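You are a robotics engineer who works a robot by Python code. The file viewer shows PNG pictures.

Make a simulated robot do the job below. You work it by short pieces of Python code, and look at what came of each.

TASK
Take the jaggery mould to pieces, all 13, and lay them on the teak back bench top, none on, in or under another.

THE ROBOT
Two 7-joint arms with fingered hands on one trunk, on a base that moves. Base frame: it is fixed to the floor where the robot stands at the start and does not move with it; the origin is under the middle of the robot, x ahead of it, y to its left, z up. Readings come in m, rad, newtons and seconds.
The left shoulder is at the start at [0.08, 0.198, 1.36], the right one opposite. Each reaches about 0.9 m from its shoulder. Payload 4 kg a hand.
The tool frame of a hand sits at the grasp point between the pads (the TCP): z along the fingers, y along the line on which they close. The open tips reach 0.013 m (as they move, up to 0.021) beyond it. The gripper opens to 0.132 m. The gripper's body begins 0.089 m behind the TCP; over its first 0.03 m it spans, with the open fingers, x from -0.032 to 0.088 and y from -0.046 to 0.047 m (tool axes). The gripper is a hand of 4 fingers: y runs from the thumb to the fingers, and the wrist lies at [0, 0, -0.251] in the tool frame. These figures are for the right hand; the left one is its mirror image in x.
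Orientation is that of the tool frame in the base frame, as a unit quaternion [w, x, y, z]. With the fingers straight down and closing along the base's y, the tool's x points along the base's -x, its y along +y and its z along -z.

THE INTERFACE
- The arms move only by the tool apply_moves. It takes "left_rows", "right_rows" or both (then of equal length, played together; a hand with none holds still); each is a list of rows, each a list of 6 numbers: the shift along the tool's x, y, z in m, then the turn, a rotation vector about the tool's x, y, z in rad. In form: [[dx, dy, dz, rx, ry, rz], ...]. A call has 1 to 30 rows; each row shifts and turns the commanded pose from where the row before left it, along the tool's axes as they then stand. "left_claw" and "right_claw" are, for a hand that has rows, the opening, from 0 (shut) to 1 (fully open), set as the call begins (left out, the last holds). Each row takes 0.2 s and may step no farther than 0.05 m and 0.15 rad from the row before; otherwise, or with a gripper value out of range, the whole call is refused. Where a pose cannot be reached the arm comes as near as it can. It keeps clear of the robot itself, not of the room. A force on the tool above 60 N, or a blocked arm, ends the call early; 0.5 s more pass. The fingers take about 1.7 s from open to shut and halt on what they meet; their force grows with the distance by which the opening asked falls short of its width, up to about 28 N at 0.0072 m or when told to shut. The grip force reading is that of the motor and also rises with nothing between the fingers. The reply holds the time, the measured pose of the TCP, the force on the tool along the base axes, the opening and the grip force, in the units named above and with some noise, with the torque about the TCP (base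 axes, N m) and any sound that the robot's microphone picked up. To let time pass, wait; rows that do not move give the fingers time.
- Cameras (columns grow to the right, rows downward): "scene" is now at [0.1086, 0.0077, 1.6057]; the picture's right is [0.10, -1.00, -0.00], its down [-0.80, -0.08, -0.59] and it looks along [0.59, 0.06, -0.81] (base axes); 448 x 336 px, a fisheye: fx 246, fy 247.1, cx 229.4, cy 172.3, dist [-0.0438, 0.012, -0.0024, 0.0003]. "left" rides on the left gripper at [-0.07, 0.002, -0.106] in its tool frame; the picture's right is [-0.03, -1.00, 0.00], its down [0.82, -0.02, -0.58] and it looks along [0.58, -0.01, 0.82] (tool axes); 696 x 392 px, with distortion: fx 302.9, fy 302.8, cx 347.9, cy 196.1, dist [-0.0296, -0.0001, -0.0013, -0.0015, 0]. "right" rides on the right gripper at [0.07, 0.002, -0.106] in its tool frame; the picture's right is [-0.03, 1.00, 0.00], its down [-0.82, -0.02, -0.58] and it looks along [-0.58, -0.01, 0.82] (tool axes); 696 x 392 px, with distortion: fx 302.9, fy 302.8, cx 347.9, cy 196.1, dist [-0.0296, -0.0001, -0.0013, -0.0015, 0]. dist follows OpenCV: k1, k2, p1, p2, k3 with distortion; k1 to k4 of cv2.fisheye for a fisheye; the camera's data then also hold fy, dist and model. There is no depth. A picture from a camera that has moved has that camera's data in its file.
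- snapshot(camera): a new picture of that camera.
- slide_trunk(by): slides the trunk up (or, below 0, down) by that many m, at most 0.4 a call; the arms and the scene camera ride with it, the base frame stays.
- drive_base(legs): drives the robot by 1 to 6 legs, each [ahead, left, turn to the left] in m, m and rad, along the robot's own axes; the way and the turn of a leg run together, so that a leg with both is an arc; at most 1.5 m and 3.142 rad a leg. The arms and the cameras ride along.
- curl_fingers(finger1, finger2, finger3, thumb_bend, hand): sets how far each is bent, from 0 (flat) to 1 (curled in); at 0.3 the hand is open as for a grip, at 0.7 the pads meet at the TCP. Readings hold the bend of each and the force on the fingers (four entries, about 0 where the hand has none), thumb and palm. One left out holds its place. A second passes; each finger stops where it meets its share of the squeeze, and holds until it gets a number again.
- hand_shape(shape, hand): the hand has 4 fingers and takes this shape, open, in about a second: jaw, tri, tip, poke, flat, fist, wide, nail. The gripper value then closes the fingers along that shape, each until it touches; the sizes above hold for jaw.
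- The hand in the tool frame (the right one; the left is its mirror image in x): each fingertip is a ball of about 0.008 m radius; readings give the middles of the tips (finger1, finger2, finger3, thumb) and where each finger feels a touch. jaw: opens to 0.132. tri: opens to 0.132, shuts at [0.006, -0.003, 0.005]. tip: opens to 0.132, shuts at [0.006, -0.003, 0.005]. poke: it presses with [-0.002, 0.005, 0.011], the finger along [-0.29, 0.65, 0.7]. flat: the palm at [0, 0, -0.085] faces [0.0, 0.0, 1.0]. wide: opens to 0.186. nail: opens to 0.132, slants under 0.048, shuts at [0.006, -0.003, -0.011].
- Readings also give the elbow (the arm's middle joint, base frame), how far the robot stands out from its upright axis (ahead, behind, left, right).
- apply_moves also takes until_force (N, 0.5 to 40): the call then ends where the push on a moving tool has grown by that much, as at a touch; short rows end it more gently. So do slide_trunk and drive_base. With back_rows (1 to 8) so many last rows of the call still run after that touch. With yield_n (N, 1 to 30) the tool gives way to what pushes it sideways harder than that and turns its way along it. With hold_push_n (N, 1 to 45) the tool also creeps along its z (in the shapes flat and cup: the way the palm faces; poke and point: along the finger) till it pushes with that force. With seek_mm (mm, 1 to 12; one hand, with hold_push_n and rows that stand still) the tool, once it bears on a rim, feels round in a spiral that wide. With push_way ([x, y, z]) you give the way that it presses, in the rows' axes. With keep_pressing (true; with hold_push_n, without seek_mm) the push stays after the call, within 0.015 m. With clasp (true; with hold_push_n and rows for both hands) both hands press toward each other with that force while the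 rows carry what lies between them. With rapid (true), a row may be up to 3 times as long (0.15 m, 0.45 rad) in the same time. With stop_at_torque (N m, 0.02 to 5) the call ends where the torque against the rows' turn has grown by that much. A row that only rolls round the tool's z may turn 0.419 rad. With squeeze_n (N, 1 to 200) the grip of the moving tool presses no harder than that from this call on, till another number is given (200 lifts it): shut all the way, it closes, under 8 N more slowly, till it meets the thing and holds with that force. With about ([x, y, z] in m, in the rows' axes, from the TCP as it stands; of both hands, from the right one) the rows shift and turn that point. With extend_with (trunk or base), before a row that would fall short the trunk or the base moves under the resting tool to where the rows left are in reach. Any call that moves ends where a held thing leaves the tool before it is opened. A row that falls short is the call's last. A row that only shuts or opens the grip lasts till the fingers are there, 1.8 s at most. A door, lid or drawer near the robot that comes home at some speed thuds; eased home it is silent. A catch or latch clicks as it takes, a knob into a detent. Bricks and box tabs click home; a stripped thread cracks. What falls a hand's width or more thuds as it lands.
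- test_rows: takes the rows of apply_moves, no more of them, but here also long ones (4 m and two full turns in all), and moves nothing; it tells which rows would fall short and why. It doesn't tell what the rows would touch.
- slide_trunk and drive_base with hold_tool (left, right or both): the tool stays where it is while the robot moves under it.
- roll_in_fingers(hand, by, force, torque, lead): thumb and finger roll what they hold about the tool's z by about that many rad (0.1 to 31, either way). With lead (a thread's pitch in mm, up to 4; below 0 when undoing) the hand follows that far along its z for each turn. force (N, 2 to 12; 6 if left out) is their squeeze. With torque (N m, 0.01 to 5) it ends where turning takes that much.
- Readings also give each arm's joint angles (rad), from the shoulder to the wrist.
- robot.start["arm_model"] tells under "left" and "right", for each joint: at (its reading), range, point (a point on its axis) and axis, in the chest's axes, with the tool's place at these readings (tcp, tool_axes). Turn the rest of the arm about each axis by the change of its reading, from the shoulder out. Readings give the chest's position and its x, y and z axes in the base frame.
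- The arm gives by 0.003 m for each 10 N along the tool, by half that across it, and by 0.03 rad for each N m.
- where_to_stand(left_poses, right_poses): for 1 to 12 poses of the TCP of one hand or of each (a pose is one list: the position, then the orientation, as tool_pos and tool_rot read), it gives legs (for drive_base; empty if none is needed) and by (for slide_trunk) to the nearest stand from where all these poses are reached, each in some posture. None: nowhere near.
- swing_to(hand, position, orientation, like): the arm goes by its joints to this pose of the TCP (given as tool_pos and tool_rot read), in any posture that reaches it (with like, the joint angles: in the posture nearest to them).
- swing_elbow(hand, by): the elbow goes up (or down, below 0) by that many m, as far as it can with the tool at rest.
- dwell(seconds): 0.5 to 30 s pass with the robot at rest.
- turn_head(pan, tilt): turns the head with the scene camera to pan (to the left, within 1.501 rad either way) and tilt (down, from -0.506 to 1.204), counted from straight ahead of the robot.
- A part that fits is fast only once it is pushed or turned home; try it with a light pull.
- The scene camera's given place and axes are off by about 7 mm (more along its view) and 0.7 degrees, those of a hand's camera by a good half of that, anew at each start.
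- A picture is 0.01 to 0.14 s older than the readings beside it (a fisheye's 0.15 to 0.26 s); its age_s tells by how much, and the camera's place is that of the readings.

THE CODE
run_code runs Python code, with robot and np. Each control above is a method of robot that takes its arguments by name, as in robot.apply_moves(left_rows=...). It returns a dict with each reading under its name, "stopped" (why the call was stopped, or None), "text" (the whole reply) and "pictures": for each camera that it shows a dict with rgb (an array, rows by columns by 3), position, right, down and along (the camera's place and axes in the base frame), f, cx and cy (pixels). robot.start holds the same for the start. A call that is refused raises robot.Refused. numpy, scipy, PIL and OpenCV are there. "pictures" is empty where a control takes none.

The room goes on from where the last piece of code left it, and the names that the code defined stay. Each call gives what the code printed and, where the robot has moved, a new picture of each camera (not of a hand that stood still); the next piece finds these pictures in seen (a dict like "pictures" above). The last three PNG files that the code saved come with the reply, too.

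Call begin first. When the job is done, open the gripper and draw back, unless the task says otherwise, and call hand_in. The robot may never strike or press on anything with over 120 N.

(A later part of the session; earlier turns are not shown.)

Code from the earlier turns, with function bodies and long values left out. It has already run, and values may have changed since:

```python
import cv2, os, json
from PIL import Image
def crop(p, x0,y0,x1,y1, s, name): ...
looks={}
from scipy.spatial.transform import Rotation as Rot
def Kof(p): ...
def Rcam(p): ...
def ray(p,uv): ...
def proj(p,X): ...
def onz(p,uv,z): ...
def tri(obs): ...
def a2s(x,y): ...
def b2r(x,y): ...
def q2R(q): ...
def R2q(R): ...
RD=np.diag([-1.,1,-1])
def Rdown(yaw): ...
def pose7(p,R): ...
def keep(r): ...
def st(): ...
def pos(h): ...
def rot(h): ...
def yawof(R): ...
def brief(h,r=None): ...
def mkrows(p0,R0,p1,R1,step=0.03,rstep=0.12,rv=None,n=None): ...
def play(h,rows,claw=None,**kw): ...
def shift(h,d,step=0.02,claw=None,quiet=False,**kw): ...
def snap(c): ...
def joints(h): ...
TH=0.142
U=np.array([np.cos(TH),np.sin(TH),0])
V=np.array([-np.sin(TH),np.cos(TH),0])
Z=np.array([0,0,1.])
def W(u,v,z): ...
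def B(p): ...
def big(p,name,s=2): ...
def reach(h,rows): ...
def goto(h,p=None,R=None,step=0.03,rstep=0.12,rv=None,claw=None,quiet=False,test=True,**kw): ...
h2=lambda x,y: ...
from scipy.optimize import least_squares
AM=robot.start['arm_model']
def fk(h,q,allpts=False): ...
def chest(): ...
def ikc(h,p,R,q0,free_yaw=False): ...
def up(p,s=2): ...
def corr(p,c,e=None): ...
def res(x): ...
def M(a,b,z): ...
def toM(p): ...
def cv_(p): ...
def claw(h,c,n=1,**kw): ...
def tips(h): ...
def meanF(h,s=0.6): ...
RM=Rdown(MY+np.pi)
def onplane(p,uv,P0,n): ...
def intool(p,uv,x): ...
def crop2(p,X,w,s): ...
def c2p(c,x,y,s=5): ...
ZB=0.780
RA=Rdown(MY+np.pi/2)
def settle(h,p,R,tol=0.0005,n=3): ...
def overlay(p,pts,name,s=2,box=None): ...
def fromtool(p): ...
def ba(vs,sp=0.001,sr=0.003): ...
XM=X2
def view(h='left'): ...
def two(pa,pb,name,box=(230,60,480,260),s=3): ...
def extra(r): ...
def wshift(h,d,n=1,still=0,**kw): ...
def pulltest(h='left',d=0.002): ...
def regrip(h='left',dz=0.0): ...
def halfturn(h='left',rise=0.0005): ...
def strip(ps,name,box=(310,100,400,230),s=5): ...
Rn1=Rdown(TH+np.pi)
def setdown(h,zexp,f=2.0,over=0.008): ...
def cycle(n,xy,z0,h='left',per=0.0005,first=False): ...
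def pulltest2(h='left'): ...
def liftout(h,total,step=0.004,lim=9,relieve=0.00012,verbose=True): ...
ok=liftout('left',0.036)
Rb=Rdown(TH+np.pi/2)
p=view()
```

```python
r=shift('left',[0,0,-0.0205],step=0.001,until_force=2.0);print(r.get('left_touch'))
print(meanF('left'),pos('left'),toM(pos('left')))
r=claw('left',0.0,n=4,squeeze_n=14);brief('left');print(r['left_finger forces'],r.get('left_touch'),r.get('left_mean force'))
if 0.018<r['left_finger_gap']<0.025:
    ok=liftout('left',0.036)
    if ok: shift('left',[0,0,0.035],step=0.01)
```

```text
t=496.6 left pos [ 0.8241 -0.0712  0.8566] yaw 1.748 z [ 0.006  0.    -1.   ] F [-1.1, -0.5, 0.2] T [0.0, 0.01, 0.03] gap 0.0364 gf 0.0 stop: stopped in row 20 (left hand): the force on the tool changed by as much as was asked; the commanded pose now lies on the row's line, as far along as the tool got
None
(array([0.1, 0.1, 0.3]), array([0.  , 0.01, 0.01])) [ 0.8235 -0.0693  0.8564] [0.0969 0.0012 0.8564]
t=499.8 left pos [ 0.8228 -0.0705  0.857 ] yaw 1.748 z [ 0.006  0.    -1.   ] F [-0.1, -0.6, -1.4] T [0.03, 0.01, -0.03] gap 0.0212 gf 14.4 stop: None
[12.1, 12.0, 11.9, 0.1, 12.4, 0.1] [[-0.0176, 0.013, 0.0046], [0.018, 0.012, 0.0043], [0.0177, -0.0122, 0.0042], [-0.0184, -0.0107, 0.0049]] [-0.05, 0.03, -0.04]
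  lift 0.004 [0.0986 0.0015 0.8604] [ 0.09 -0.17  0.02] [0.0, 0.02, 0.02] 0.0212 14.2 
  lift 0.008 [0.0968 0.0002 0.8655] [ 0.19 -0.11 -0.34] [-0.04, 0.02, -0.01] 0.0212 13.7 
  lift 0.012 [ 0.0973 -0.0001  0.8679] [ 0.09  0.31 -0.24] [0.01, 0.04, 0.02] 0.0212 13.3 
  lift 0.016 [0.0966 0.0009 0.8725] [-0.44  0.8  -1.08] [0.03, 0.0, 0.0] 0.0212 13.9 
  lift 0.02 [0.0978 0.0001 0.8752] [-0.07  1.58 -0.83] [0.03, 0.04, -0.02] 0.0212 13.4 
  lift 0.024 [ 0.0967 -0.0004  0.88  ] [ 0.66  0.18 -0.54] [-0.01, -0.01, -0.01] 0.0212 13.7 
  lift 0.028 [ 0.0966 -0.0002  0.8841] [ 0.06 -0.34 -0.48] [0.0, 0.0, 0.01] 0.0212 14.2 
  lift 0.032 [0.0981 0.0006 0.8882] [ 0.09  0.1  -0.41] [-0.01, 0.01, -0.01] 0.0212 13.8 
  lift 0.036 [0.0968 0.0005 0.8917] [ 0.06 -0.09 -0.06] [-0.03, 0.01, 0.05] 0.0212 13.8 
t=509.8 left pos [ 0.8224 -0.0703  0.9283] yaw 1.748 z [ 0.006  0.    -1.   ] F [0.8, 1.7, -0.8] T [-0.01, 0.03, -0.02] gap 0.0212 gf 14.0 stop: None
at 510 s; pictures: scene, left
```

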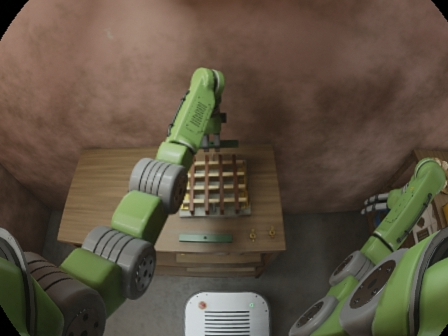

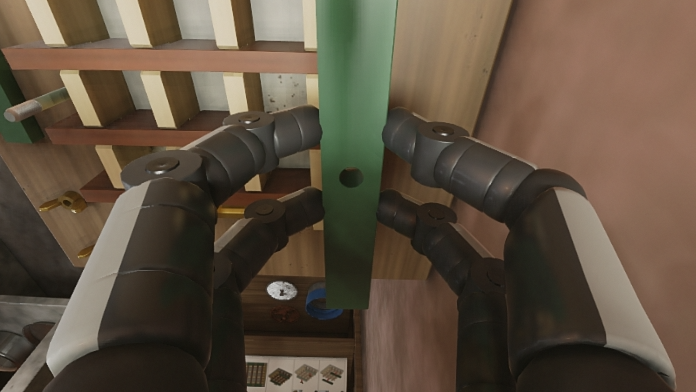

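```python
goto('left',W(0.675,-0.378,0.925),Rn1,step=0.02,rstep=0.12)
goto('left',W(0.675,-0.378,0.815),Rn1,step=0.015)
if setdown('left',0.795):
    claw('left',0.25);shift('left',[0,0,0.13],step=0.015)
```

```text
t=513.0 left pos [ 0.7229 -0.2802  0.9226] yaw -2.997 z [ 0.  0. -1.] F [-0.1, 0.3, 0.2] T [-0.04, 0.0, 0.01] gap 0.0214 gf 14.2 stop: None
t=515.1 left pos [ 0.7192 -0.2787  0.8131] yaw -2.999 z [-0.002 -0.    -1.   ] F [0.9, -0.5, 0.0] T [0.01, 0.06, 0.0] gap 0.0214 gf 14.0 stop: None
setdown z 0.7947 F [-0.4 -0.8 -0.4] [-0.01 -0.02 -0.05] touched
t=523.3 left pos [ 0.7186 -0.2775  0.9238] yaw -3.002 z [-0.002  0.004 -1.   ] F [0.3, -0.4, 0.4] T [-0.01, -0.01, -0.01] gap 0.0325 gf 0.1 stop: None
at 523 s; pictures: scene, left
```

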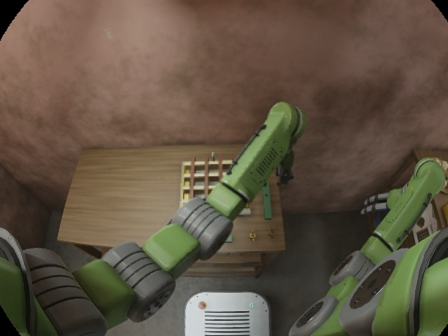

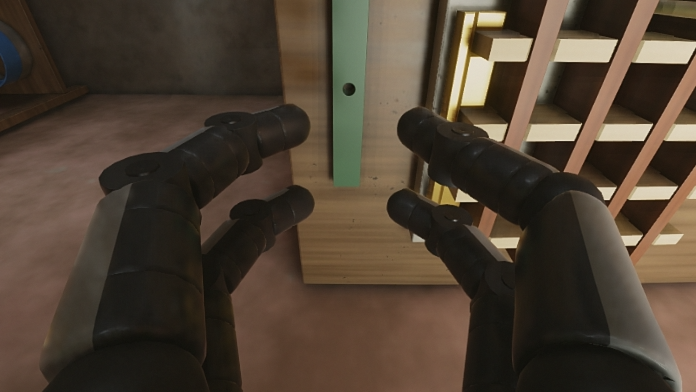

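```python
goto('left',M(-0.09,0,0.94),RM,claw=0.8)
pL=view()
pts=[M(a,b+db,0.8445) for a in (-0.11,0.11) for b in (-0.07575,-0.02525,0.02525,0.07575) for db in (-0.006,0.006)]
overlay(pL,pts+[XM[k] for k in XM if k[0] in 'cb'],'a.png',s=3,box=(150,0,560,330))
```

```text
t=525.2 left pos [ 0.6396 -0.1007  0.9382] yaw -2.969 z [-0.     0.002 -1.   ] F [0.0, 0.9, 0.2] T [-0.01, 0.0, -0.02] gap 0.1036 gf 0.0 stop: None
at 526 s; pictures: scene, left, a.png
```

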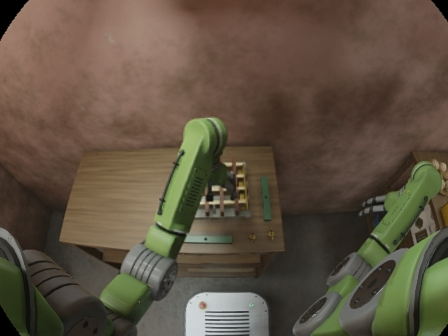

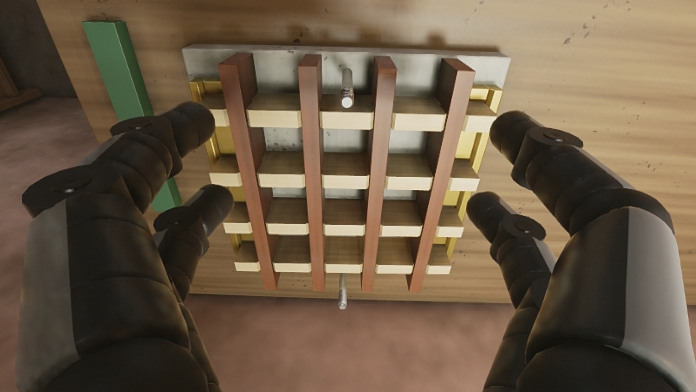

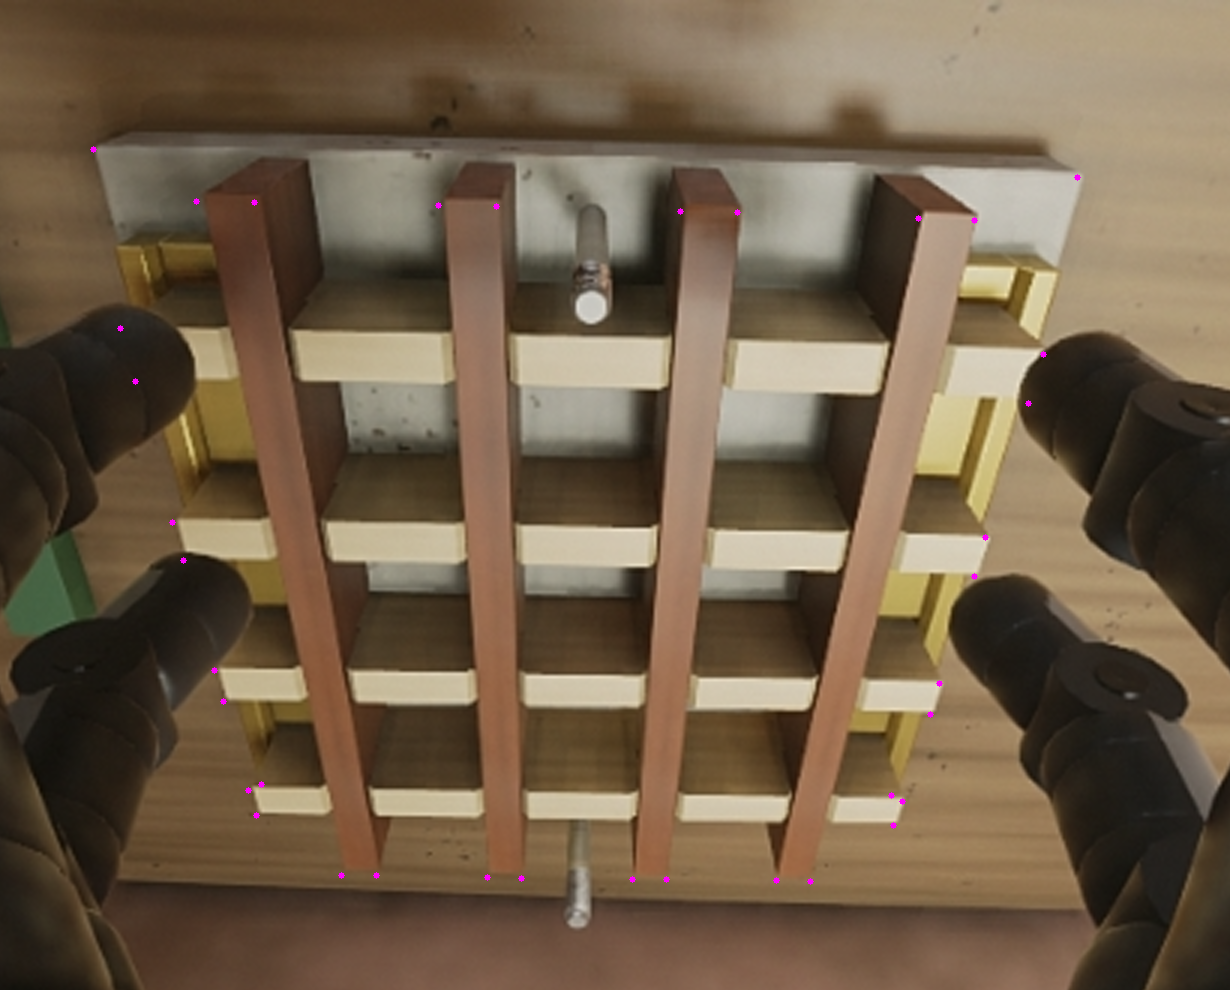

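```python
TILT=np.radians(45)
def Rtilt(th,yaw=TH+np.pi/2): return Rot.from_rotvec(-V*th).as_matrix()@Rdown(yaw)
print('tool z',B(Rtilt(TILT)[:,2]))
ROWS=[0.835,0.745,0.655,0.565];COLS=[0.335,0.085]
def laypose(u,v,th=TILT,hb=0.040,off=0.025):
    up_=u+0.022
    return W(up_-hb*np.sin(th)+0.006*np.cos(th),v-off,ZB+hb*np.cos(th)+0.006*np.sin(th))
for v in COLS:
    for u in ROWS:
        P1=laypose(u,v);Pa=P1+0.10*Z
        rows=mkrows(pos('left'),rot('left'),Pa,Rtilt(TILT),n=14)+mkrows(Pa,Rtilt(TILT),P1,Rtilt(TILT),n=4)+mkrows(P1,Rtilt(TILT),P1-0.04*U,Rtilt(TILT),n=2)
        print(u,v,reach('left',rows)[1].split('\n')[0])
```

```text
tool z [ 0.7071  0.     -0.7071]
0.835 0.335 left hand would fall short: row 12, 13, 14, 15, 16, 17, 18 (row 12: joint 5 at its end (1 is at the shoulder); short by 0.037 m and 0.122 rad; another posture of the arm reaches the last pose; with extend_with the robot looks for a place from which the rows are in reach)
0.745 0.335 left hand would fall short: row 12, 13, 14, 15, 16, 17, 18 (row 12: joint 5 at its end (1 is at the shoulder); short by 0.036 m and 0.122 rad; another posture of the arm reaches the last pose; with extend_with the robot looks for a place from which the rows are in reach)
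0.655 0.335 left hand would fall short: row 11, 12, 13, 14, 15, 16, 17, 18 (row 11: joint 5 at its end (1 is at the shoulder); short by 0.007 m and 0.017 rad; another posture of the arm reaches the last pose; with extend_with the robot looks for a place from which the rows are in reach)
0.565 0.335 left hand would fall short: row 11, 12, 13, 14, 15, 16, 17, 18 (row 11: joint 5 at its end (1 is at the shoulder); short by 0.019 m and 0.07 rad; another posture of the arm reaches the last pose; with extend_with the robot looks for a place from which the rows are in reach)
0.835 0.085 left hand would fall short: row 14, 16, 18 (row 14: joint 5 at its end (1 is at the shoulder); short by 0.019 m and 0.087 rad; another posture of the arm reaches the last pose; with extend_with the robot looks for a place from which the rows are in reach)
0.745 0.085 left hand would fall short: row 14, 16, 18 (row 14: joint 5 at its end (1 is at the shoulder); short by 0.017 m and 0.105 rad; another posture of the arm reaches the last pose; with extend_with the robot looks for a place from which the rows are in reach)
0.655 0.085 left hand would fall short: row 14, 15, 17, 20 (row 14: joint 5 at its end (1 is at the shoulder); short by 0.018 m and 0.122 rad; another posture of the arm reaches the last pose; with extend_with the robot looks for a place from which the rows are in reach)
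0.565 0.085 left hand would fall short: row 12, 13, 14 (row 12: the arm would meet the robot's body; short by 0.012 m and 0.087 rad; no clear posture reaches the last pose from here; it does with the base 0.1 m ahead and 0.0 to the left; it does with the tool turned by [-0.105, -0.209, -0.122] rad about the base axes; with extend_with the robot looks for a place from which the rows are in reach)
at 526 s; pictures: scene
```

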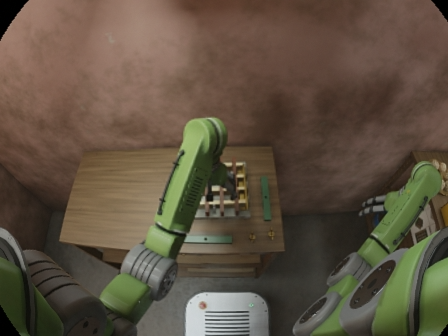

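```python
def ikmargin(p,R,q0,h='left',m=0.06):
    lo,hi=np.array(AM[h]['range']).T;lo=lo+m;hi=hi-m
    lo[5]=0.3;lo[4]=0.3
    def f(q):
        pp,RR=fk(h,q)
        return np.r_[pp-p,0.3*(RR[:,2]-R[:,2]),0.0005*(q-q0)]
    s=least_squares(f,np.clip(q0,lo+1e-3,hi-1e-3),bounds=(lo,hi),max_nfev=40)
    return s.x,np.linalg.norm(s.fun[:6])
q0=np.array([0,0,1.0,0.9,2.1,2.4,0.])
for nm,axis in [('fingers point ahead',[0,-1,0]),('fingers point left',[1,0,0]),('fingers point right',[-1,0,0])]:
  for dz in (-0.52,-0.42):
    R=Rot.from_rotvec(np.array(axis)*np.radians(45)).as_matrix()@RD
    print(nm,R[:,2],dz)
    print('      ',' '.join('%5.2f'%v for v in np.arange(0.5,-0.31,-0.1)))
    for du in (0.65,0.55,0.45,0.35):
        print('%.2f  '%du,' '.join('  ok ' if ikmargin(np.array([0.079+du,0.1976+dv,dz]),R,q0)[1]<0.002 else '   - ' for dv in np.arange(0.5,-0.31,-0.1)))
```

```text
fingers point ahead [ 0.7071  0.     -0.7071] -0.52
        0.50  0.40  0.30  0.20  0.10  0.00 -0.10 -0.20 -0.30
0.65      -     -     -     -     -     -    ok    ok     - 
0.55      -     -     -     -     -     -    ok    ok    ok 
0.45      -     -     -     -     -     -    ok    ok    ok 
0.35      -     -     -     -     -     -    ok    ok    ok 
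fingers point ahead [ 0.7071  0.     -0.7071] -0.42
        0.50  0.40  0.30  0.20  0.10  0.00 -0.10 -0.20 -0.30
0.65      -     -     -     -     -    ok    ok    ok    ok 
0.55      -     -     -     -     -    ok    ok    ok    ok 
0.45      -     -     -     -     -    ok    ok    ok    ok 
0.35      -     -     -     -     -    ok    ok    ok    ok 
fingers point left [ 0.      0.7071 -0.7071] -0.52
        0.50  0.40  0.30  0.20  0.10  0.00 -0.10 -0.20 -0.30
0.65      -     -     -     -     -     -     -     -     - 
0.55      -     -     -    ok     -     -     -     -     - 
0.45      -    ok    ok    ok    ok    ok    ok     -     - 
0.35     ok    ok    ok    ok    ok    ok    ok    ok     - 
fingers point left [ 0.      0.7071 -0.7071] -0.42
        0.50  0.40  0.30  0.20  0.10  0.00 -0.10 -0.20 -0.30
0.65      -     -     -     -     -     -     -     -     - 
0.55      -    ok    ok    ok    ok    ok     -     -     - 
0.45     ok    ok    ok    ok    ok    ok    ok    ok     - 
0.35     ok    ok    ok    ok    ok    ok    ok    ok    ok 
fingers point right [ 0.     -0.7071 -0.7071] -0.52
        0.50  0.40  0.30  0.20  0.10  0.00 -0.10 -0.20 -0.30
0.65      -     -     -     -     -     -     -     -     - 
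0.55      -     -     -     -     -     -     -     -     - 
0.45      -     -     -     -     -     -     -     -     - 
0.35      -     -     -    ok    ok     -     -     -     - 
fingers point right [ 0.     -0.7071 -0.7071] -0.42
        0.50  0.40  0.30  0.20  0.10  0.00 -0.10 -0.20 -0.30
0.65      -     -     -     -     -     -     -     -     - 
0.55      -     -     -     -     -     -     -     -     - 
0.45      -     -     -    ok    ok    ok     -     -     - 
0.35      -     -    ok    ok    ok    ok     -     -     -
at 526 s; pictures: none, as the robot has not moved
```

```python
for deg in (25,32):
  for dz in (-0.52,-0.44,-0.36):
    R=Rot.from_rotvec(np.array([0,-1,0])*np.radians(deg)).as_matrix()@RD
    print(deg,dz)
    print('      ',' '.join('%5.2f'%v for v in np.arange(0.4,-0.11,-0.05)))
    for du in (0.60,0.51,0.42,0.33):
        print('%.2f  '%du,' '.join('  ok ' if ikmargin(np.array([0.079+du,0.1976+dv,dz]),R,q0)[1]<0.002 else '   - ' for dv in np.arange(0.4,-0.11,-0.05)))
L=looks[(0,0.9)];print('cabinet foot',B(onz(L,(89.5,300),0.0)))
L=looks[(1.5,0.5)];print('cabinet top',B(onz(L,(267,233),0.8)),B(onz(L,(195,245),0.8)))
```

```text
25 -0.52
        0.40  0.35  0.30  0.25  0.20  0.15  0.10  0.05  0.00 -0.05 -0.10
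0.60      -     -     -     -     -     -     -    ok    ok    ok    ok 
0.51      -     -     -     -     -    ok    ok    ok    ok    ok    ok 
0.42      -     -     -     -     -    ok    ok    ok    ok    ok    ok 
0.33      -     -     -     -     -     -    ok    ok    ok    ok    ok 
25 -0.44
        0.40  0.35  0.30  0.25  0.20  0.15  0.10  0.05  0.00 -0.05 -0.10
0.60      -     -     -     -    ok    ok    ok    ok    ok    ok    ok 
0.51      -     -    ok    ok    ok    ok    ok    ok    ok    ok    ok 
0.42      -    ok    ok    ok    ok    ok    ok    ok    ok    ok    ok 
0.33     ok    ok    ok    ok    ok    ok    ok    ok    ok    ok    ok 
25 -0.36
        0.40  0.35  0.30  0.25  0.20  0.15  0.10  0.05  0.00 -0.05 -0.10
0.60      -     -    ok    ok    ok    ok    ok    ok    ok    ok    ok 
0.51     ok    ok    ok    ok    ok    ok    ok    ok    ok    ok    ok 
0.42     ok    ok    ok    ok    ok    ok    ok    ok    ok    ok    ok 
0.33     ok    ok    ok    ok    ok    ok    ok    ok    ok    ok    ok 
32 -0.52
        0.40  0.35  0.30  0.25  0.20  0.15  0.10  0.05  0.00 -0.05 -0.10
0.60      -     -     -     -     -     -     -     -    ok    ok    ok 
0.51      -     -     -     -     -     -     -    ok    ok    ok    ok 
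0.42      -     -     -     -     -     -     -    ok    ok    ok    ok 
0.33      -     -     -     -     -     -     -     -    ok    ok    ok 
32 -0.44
        0.40  0.35  0.30  0.25  0.20  0.15  0.10  0.05  0.00 -0.05 -0.10
0.60      -     -     -     -     -     -    ok    ok    ok    ok    ok 
0.51      -     -     -     -     -    ok    ok    ok    ok    ok    ok 
0.42      -     -     -     -     -    ok    ok    ok    ok    ok    ok 
0.33      -     -     -     -     -     -    ok    ok    ok    ok    ok 
32 -0.36
        0.40  0.35  0.30  0.25  0.20  0.15  0.10  0.05  0.00 -0.05 -0.10
0.60      -     -     -     -    ok    ok    ok    ok    ok    ok    ok 
0.51      -     -    ok    ok    ok    ok    ok    ok    ok    ok    ok 
0.42      -    ok    ok    ok    ok    ok    ok    ok    ok    ok    ok 
0.33     ok    ok    ok    ok    ok    ok    ok    ok    ok    ok    ok 
cabinet foot [0.3763 0.9491 0.    ]
cabinet top [0.4318 0.9417 0.8   ] [0.0669 0.9345 0.8   ]
at 526 s; pictures: none, as the robot has not moved
```

```python
goto('left',W(0.73,0.0,1.0),RM,claw=0.5)
print(B(np.array(st()['chest position'])),st()['robot x, y, heading'])
r=keep(robot.drive_base(legs=[[0.0,0.11,0]]));extra(r);print(r['stopped'],r['robot x, y, heading'])
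dz=1.245-r['chest position'][2]
r=keep(robot.slide_trunk(by=float(dz)));extra(r);brief('left');brief('right');print(B(np.array(r['chest position'])),r['trunk travel left (down, up)'],r['left_elbow'])
for v in COLS:
    for u in ROWS:
        th=np.radians(28)
        P1=laypose(u,v,th);Pa=P1+0.07*Z
        rows=mkrows(pos('left'),rot('left'),Pa,Rtilt(th),n=14)+mkrows(Pa,Rtilt(th),P1,Rtilt(th),n=4)+mkrows(P1,Rtilt(th),P1-0.04*U-0.009*Z,Rtilt(th),n=2)
        print(u,v,reach('left',rows)[1].split('\n')[0])
```

```text
t=528.5 left pos [0.7241 0.1027 1.0001] yaw -2.961 z [-0.002 -0.002 -1.   ] F [0.3, -0.3, -0.1] T [0.0, -0.02, 0.02] gap 0.0659 gf 0.0 stop: None
[ 0.1663 -0.2299  1.3461] [0.1948, -0.202, 0.146]
None [0.1824, -0.0953, 0.147]
t=532.1 left pos [0.7073 0.2104 0.899 ] yaw -2.961 z [ 0.002  0.    -1.   ] F [0.3, -0.2, -0.5] T [-0.02, -0.04, 0.01] gap 0.0659 gf 0.0 stop: None
t=532.1 right pos [ 0.5886 -0.5437  0.8369] yaw -0.462 z [ 0.005  0.003 -1.   ] F [0.6, 0.4, -0.3] T [-0.01, 0.0, -0.01] gap 0.132 gf 0.1 stop: None
[ 0.1671 -0.1221  1.2473] [-0.654, 0.186] [0.421, 0.151, 1.0572]
0.835 0.335 every row is in reach
0.745 0.335 every row is in reach
0.655 0.335 every row is in reach
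0.565 0.335 every row is in reach
0.835 0.085 every row is in reach
0.745 0.085 every row is in reach
0.655 0.085 every row is in reach
0.565 0.085 every row is in reach
at 532 s; pictures: scene, right, left
```

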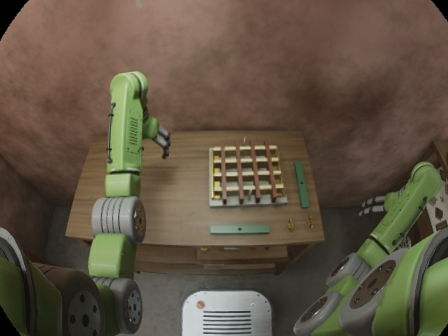

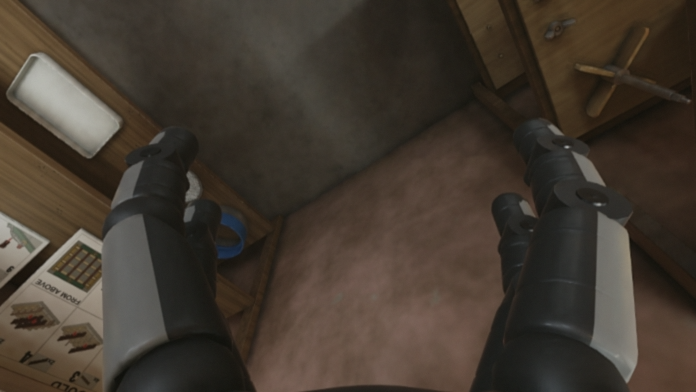

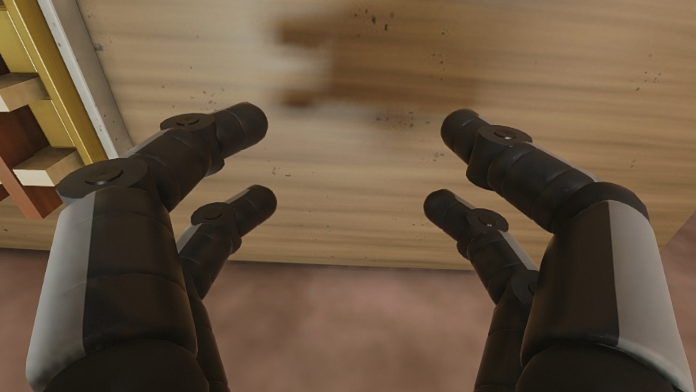

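```python
ZT=0.8445
CRE=[-0.0755,-0.025,0.025,0.0755];RED=[0.075,0.025,-0.025,-0.075]
def lines(p,segs,name,s=4,box=(220,20,490,300),extra_pts=None):
    im=up(p,s).copy()
    for A,Bq,col in segs:
        X=np.linspace(A,Bq,40);c=(X-p['position'])@Rcam(p);X=X[c[:,2]>0.6*np.linalg.norm(c,axis=1)]
        if len(X)==0: continue
        for uv in proj(p,X): cv2.circle(im,(int((uv[0]+.5)*s),int((uv[1]+.5)*s)),1,col,-1)
    for uv in proj(p,[p['tool_pos']+p['tool_R']@t for t in tips('left')]):
        cv2.circle(im,(int((uv[0]+.5)*s),int((uv[1]+.5)*s)),3,(255,0,255),-1)
    Image.fromarray(im[box[1]*s:box[3]*s,box[0]*s:box[2]*s]).save(name)
def mouldsegs(reds=RED,creams=CRE):
    S=[]
    for b in reds:
        for d in (-0.006,0.006): S.append((M(-0.11,b+d,ZT),M(0.11,b+d,ZT),(0,255,255)))
    for a in creams:
        for d in (-0.006,0.006): S.append((M(a+d,-0.1065,0.8438),M(a+d,0.1065,0.8438),(0,0,255)))
    return S
goto('left',M(0.025,0.075,0.91),RM,claw=0.17)
goto('left',M(0.025,0.075,0.865),RM,step=0.012)
p=view();lines(p,mouldsegs(),'a.png');print(toM(pos('left')))
```

```text
t=534.2 left pos [ 0.7408 -0.0139  0.9104] yaw -2.963 z [-0.002  0.002 -1.   ] F [0.1, 0.7, -0.8] T [0.01, -0.02, 0.02] gap 0.0217 gf 0.1 stop: None
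t=536.2 left pos [ 0.7389 -0.0056  0.8649] yaw -2.963 z [ 0.  0. -1.] F [-0.5, 0.0, -0.6] T [0.03, -0.02, -0.02] gap 0.0217 gf 0.0 stop: None
[0.0249 0.0789 0.8648]
at 537 s; pictures: scene, left, a.png
```

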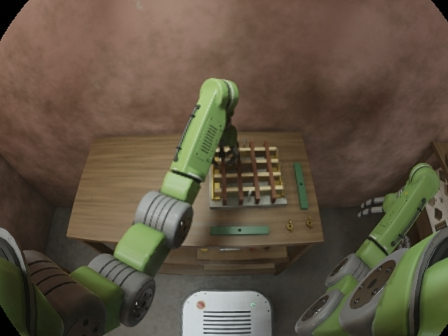

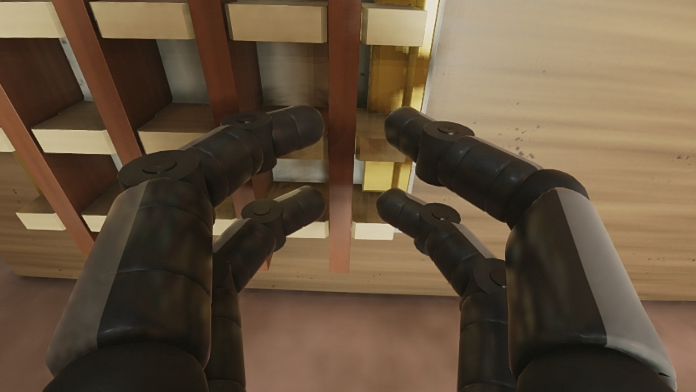

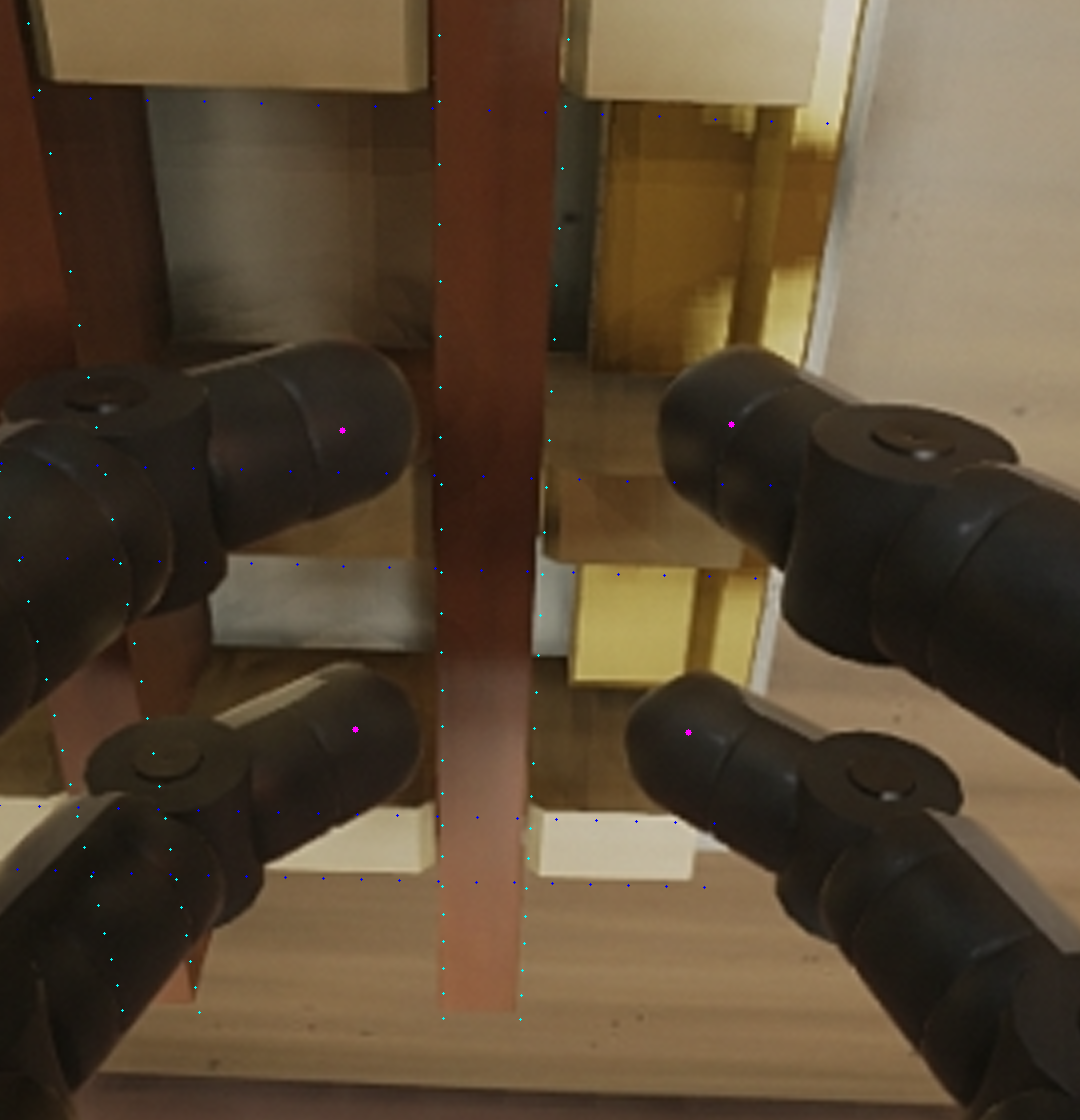

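```python
def fine(h,p,tol=0.0012,n=3):
    for i in range(n):
        keep(robot.dwell(seconds=0.5));e=np.array(p)-pos(h)
        if np.linalg.norm(e[:2])<tol: break
        wshift(h,e*np.array([0.85,0.85,0.5]),n=2,still=1)
    keep(robot.dwell(seconds=0.5))
    return toM(pos(h))
print(fine('left',M(0.024,0.0745,0.865)))
r=shift('left',[0,0,0.8405-pos('left')[2]],step=0.002,until_force=2.5);print(r.get('left_touch'),toM(pos('left')))
if not r['stopped']:
    r=claw('left',0.0,n=4,squeeze_n=16);brief('left');print(r['left_finger forces'],r.get('left_touch'),r.get('left_mean force'),toM(pos('left')))
```

```text
[0.0222 0.0745 0.8648]
t=543.8 left pos [ 0.737  -0.0097  0.839 ] yaw -2.961 z [-0.002 -0.    -1.   ] F [-0.9, -0.1, -1.0] T [0.02, 0.0, 0.02] gap 0.0217 gf 0.1 stop: None
None [0.0223 0.0752 0.839 ]
t=545.4 left pos [ 0.7369 -0.0094  0.8388] yaw -2.965 z [ 0.    -0.002 -1.   ] F [-0.6, -0.5, 0.0] T [0.0, -0.03, -0.03] gap 0.0071 gf 16.4 stop: None
[14.5, 13.5, 13.6, 0.0, 15.4, 0.0] [[-0.0181, 0.0072, 0.0052], [0.0175, 0.0073, 0.0037], [0.018, -0.0049, 0.0047], [-0.0192, -0.0051, 0.0051]] [-0.18, 0.72, 0.09] [0.0222 0.0755 0.8388]
at 545 s; pictures: scene, left
```

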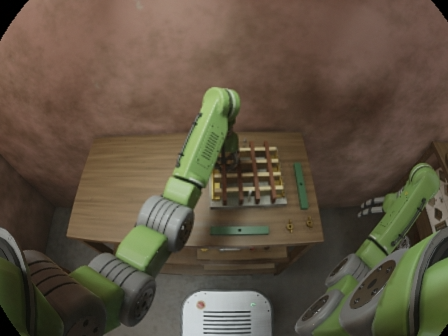

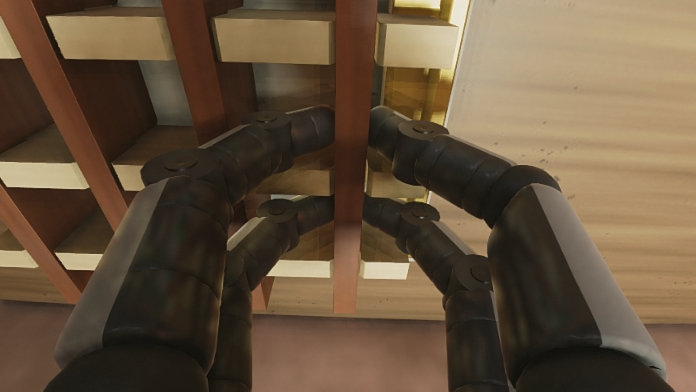

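```python
ok=liftout('left',0.012,step=0.003)
p=view();big(p,'a.png',2)
```

```text
lift 0.003 [0.0234 0.0745 0.8429] [-0.07  0.01 -1.  ] [0.0, -0.04, -0.02] 0.0071 15.8 
  lift 0.006 [0.0221 0.0742 0.8454] [-0.36  0.06 -0.5 ] [0.01, -0.05, -0.03] 0.0071 15.5 
  lift 0.009 [0.0225 0.0772 0.8509] [-0.08 -0.08 -0.81] [0.04, 0.0, 0.03] 0.0071 16.3 
  lift 0.012 [0.0233 0.0769 0.8521] [-0.07 -0.05 -0.47] [-0.02, -0.02, 0.03] 0.0071 16.4
at 550 s; pictures: scene, left, a.png
```

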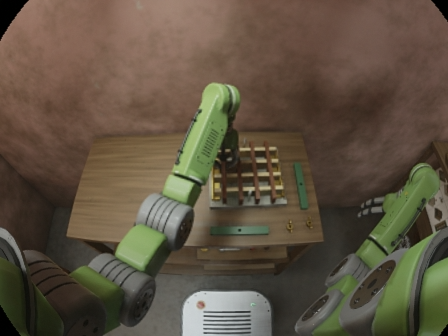

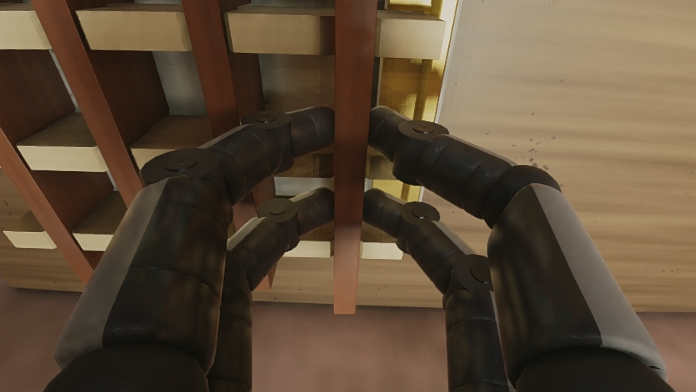

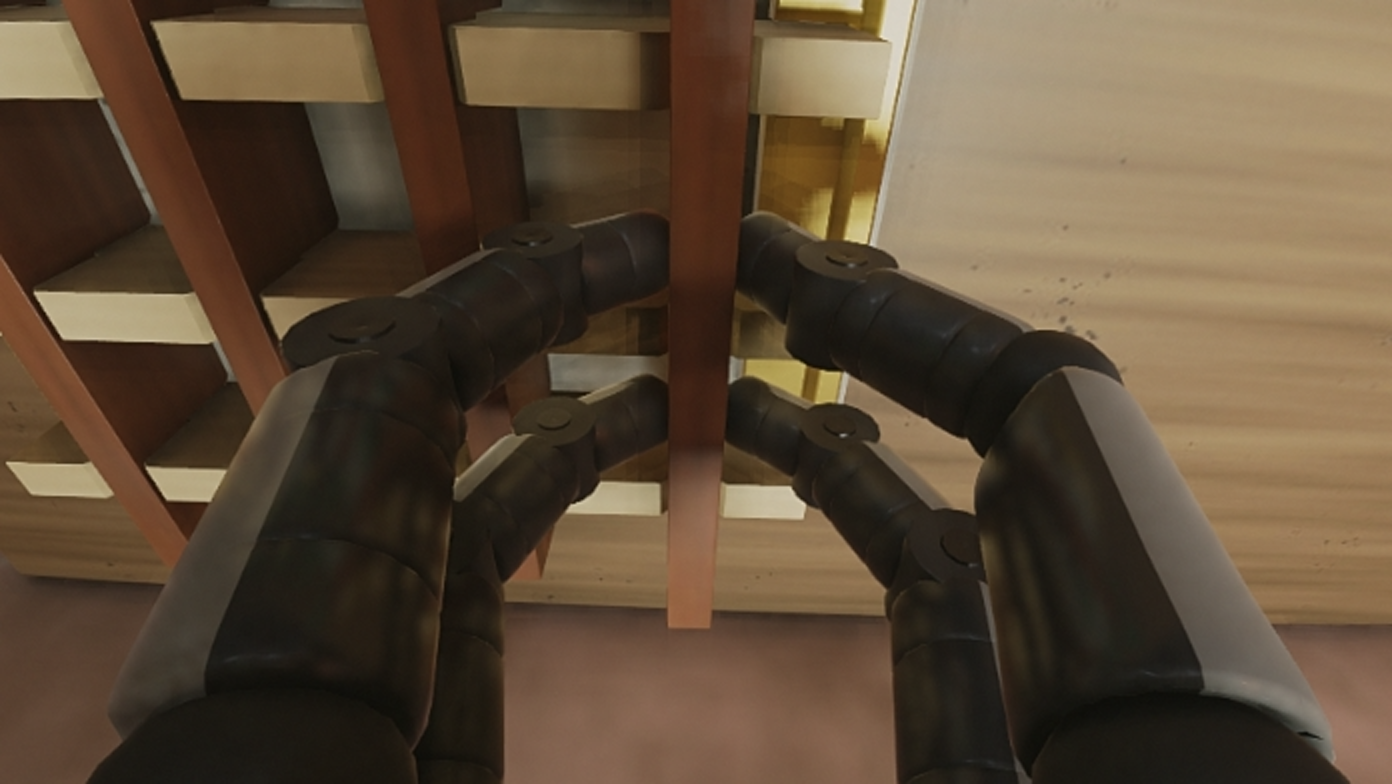

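```python
ok=liftout('left',0.04,step=0.005,verbose=False);print(ok);assert ok
shift('left',[0,0,0.025],step=0.012)
th=np.radians(28)
P1=laypose(0.835,0.085,th,hb=0.038,off=0.022)
goto('left',W(0.76,0.065,0.915),Rdown(TH+np.pi/2),step=0.02,rstep=0.12)
goto('left',P1+0.06*Z,Rtilt(th),step=0.02,rstep=0.08)
goto('left',P1+0.015*Z,Rtilt(th),step=0.012)
print(joints('left'),st()['left_elbow'])
p=view();big(p,'a.png',2)
```

```text
True
t=558.1 left pos [ 0.7386 -0.0104  0.9181] yaw -2.963 z [ 0.    -0.002 -1.   ] F [-0.4, 0.0, -0.9] T [0.0, 0.01, -0.01] gap 0.007 gf 16.5 stop: None
t=561.5 left pos [0.743  0.1729 0.9128] yaw 1.711 z [ 0.002 -0.004 -1.   ] F [0.0, -1.2, -1.4] T [-0.02, 0.01, 0.03] gap 0.0067 gf 15.7 stop: None
t=563.3 left pos [0.8268 0.1823 0.8775] yaw 1.712 z [ 0.459  0.069 -0.886] F [-0.7, 0.8, -0.2] T [-0.01, 0.04, 0.01] gap 0.0067 gf 15.9 stop: None
t=564.6 left pos [0.8267 0.1803 0.8324] yaw 1.709 z [ 0.472  0.064 -0.879] F [0.5, 0.3, -1.5] T [0.01, -0.02, -0.02] gap 0.0067 gf 15.6 stop: None
[-0.031  0.087  0.883  0.824  2.681  1.539 -0.424] [0.4032, 0.1309, 1.0202]
at 565 s; pictures: scene, left, a.png
```

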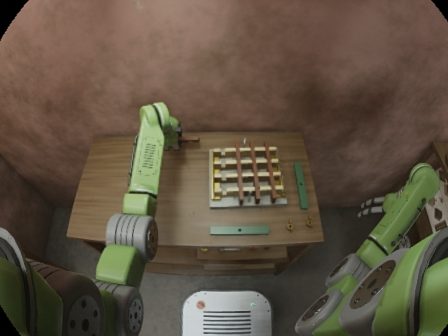

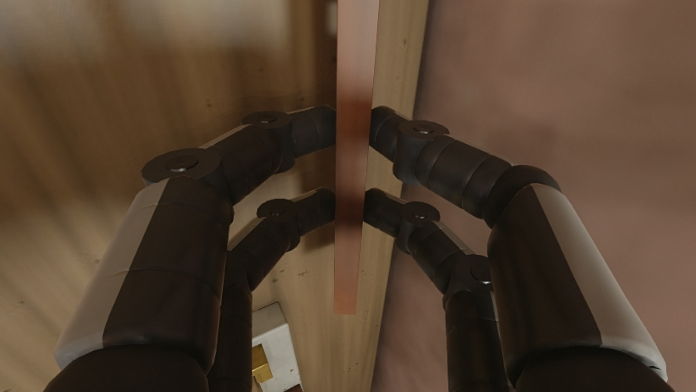

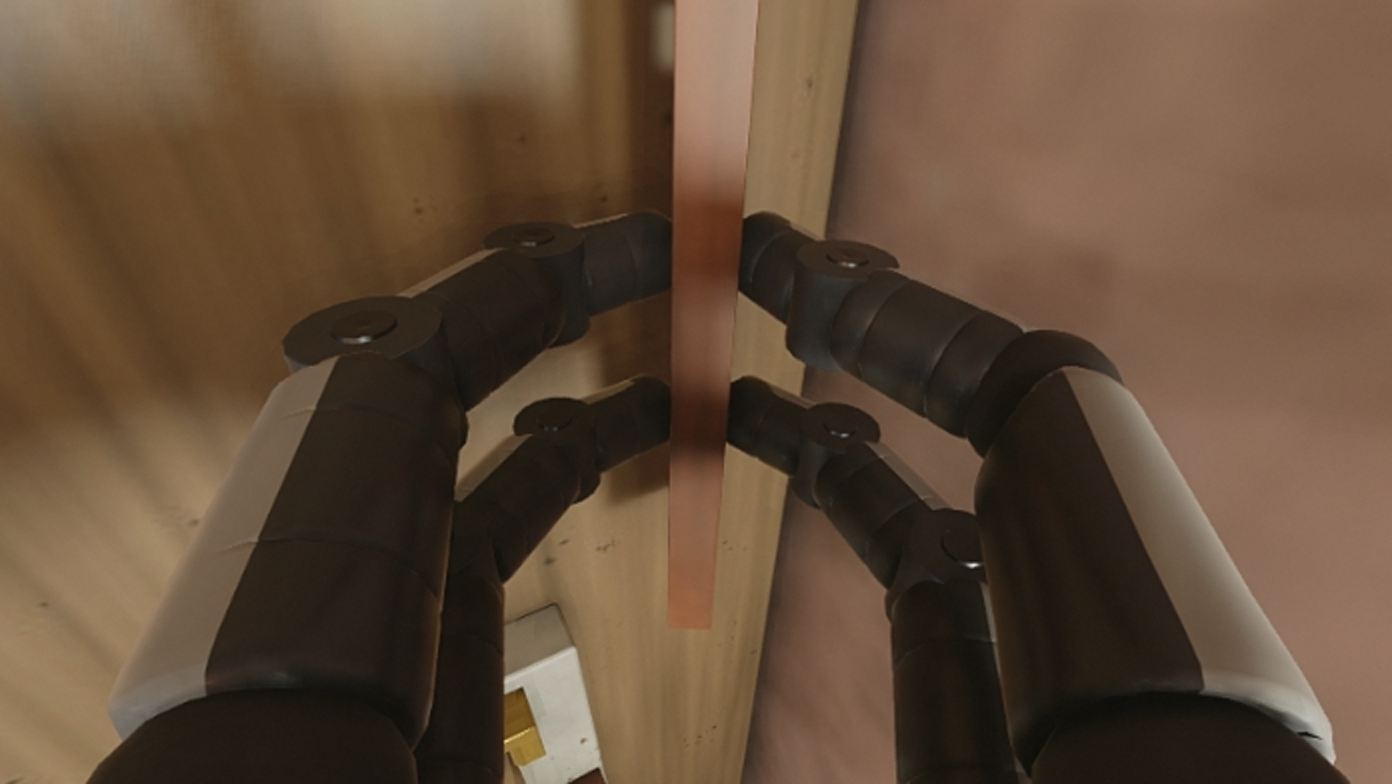

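```python
ok=setdown('left',P1[2],f=2.5);print(B(pos('left')),B(P1))
seq=[]
if ok:
    for c in (0.12,0.2,0.3):
        claw('left',c,n=2);seq.append(view());print(st()['left_finger_gap'],st().get('left_touch'),st()['left_finger forces'])
    strip(seq,'a.png',box=(220,0,480,340),s=2)
```

```text
setdown z 0.8156 F [ 0.3 -0.8  0.3] [ 0.09 -0.01  0.01] touched
[0.8441 0.0616 0.8156] [0.8445 0.063  0.8164]
0.0146 None [0.1, 0.1, 0.1, 0.0, 0.0, 0.0]
0.0275 None [0.0, 0.2, 0.0, 0.0, 0.1, 0.1]
0.0395 None [0.0, 0.2, 0.1, 0.1, 0.1, 0.1]
at 574 s; pictures: scene, left, a.png
```

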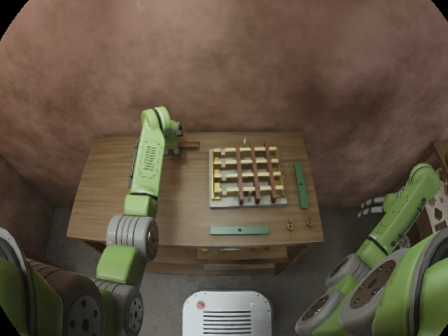

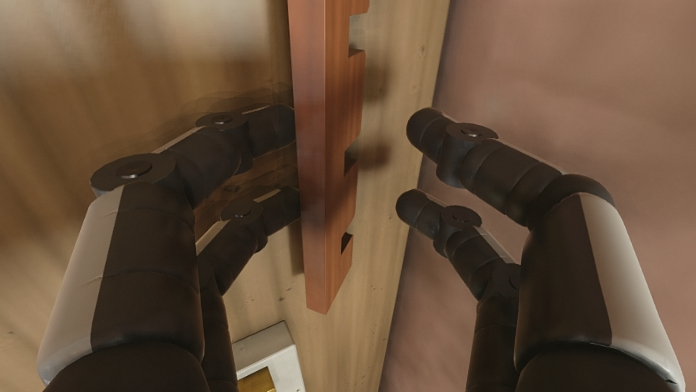

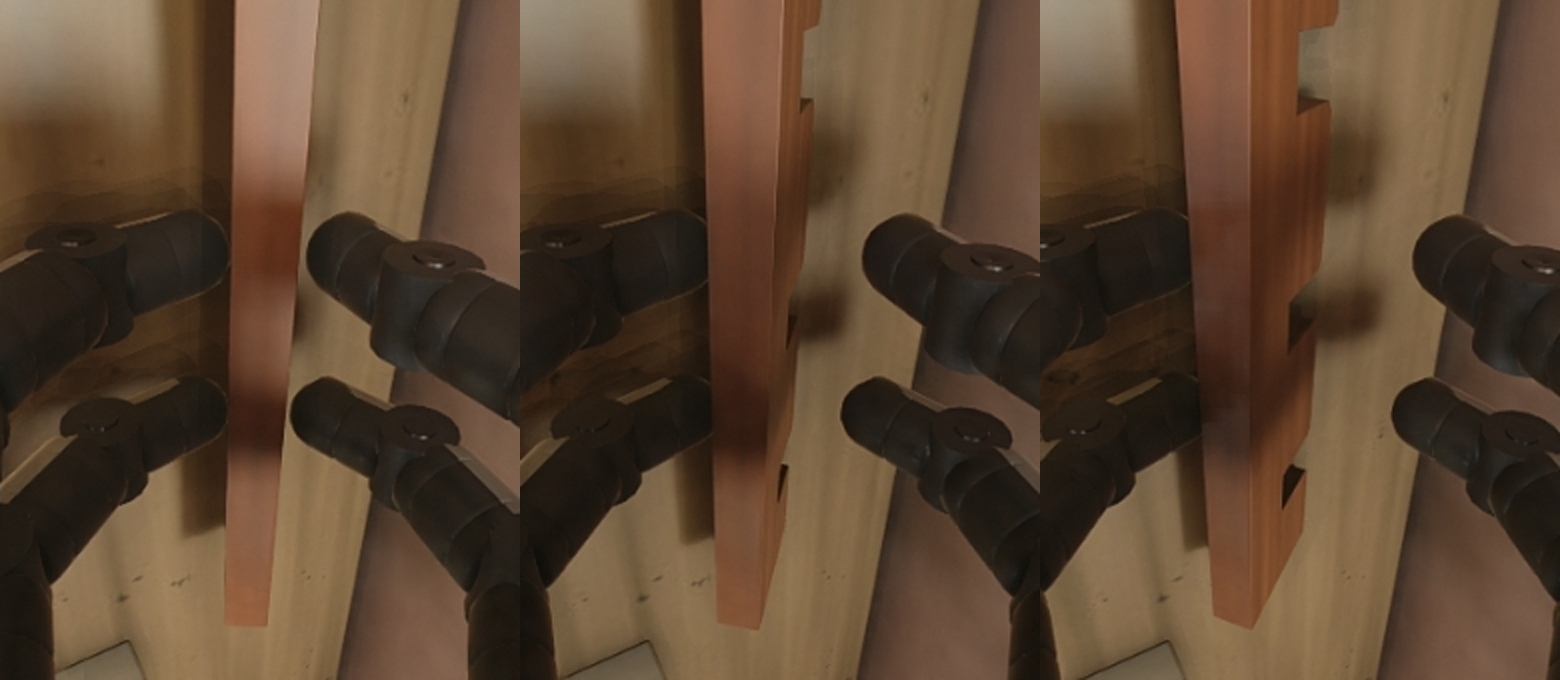

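```python
def lowtip(): return min((pos('left')+rot('left')@t)[2] for t in tips('left'))
print(lowtip()-ZB)
seq=[]
r=wshift('left',-U*0.004-Z*(lowtip()-ZB-0.0125),n=4,still=2,until_force=3);print(r['stopped'],lowtip()-ZB,r.get('left_mean force'));seq.append(view())
for i in range(3):
    r=wshift('left',-U*0.008,n=4,still=2);print(r['stopped'],lowtip()-ZB,r.get('left_mean force'),r['left_finger forces']);seq.append(view())
strip(seq,'a.png',box=(230,0,460,340),s=1.75)
```

```text
0.017179745181052142
None 0.012679745181052082 [-0.31, 0.1, -0.51]
None 0.01187974518105217 [-0.2, 0.25, -0.43] [0.0, 0.1, 0.1, 0.0, 0.0, 0.0]
None 0.012779745181052182 [-0.54, 0.35, -0.1] [0.0, 0.0, 0.0, 0.1, 0.0, 0.0]
None 0.011679745181052081 [-0.06, -0.6, -0.58] [0.0, 0.1, 0.0, 0.0, 0.0, 0.0]
at 581 s; pictures: scene, left, a.png
```

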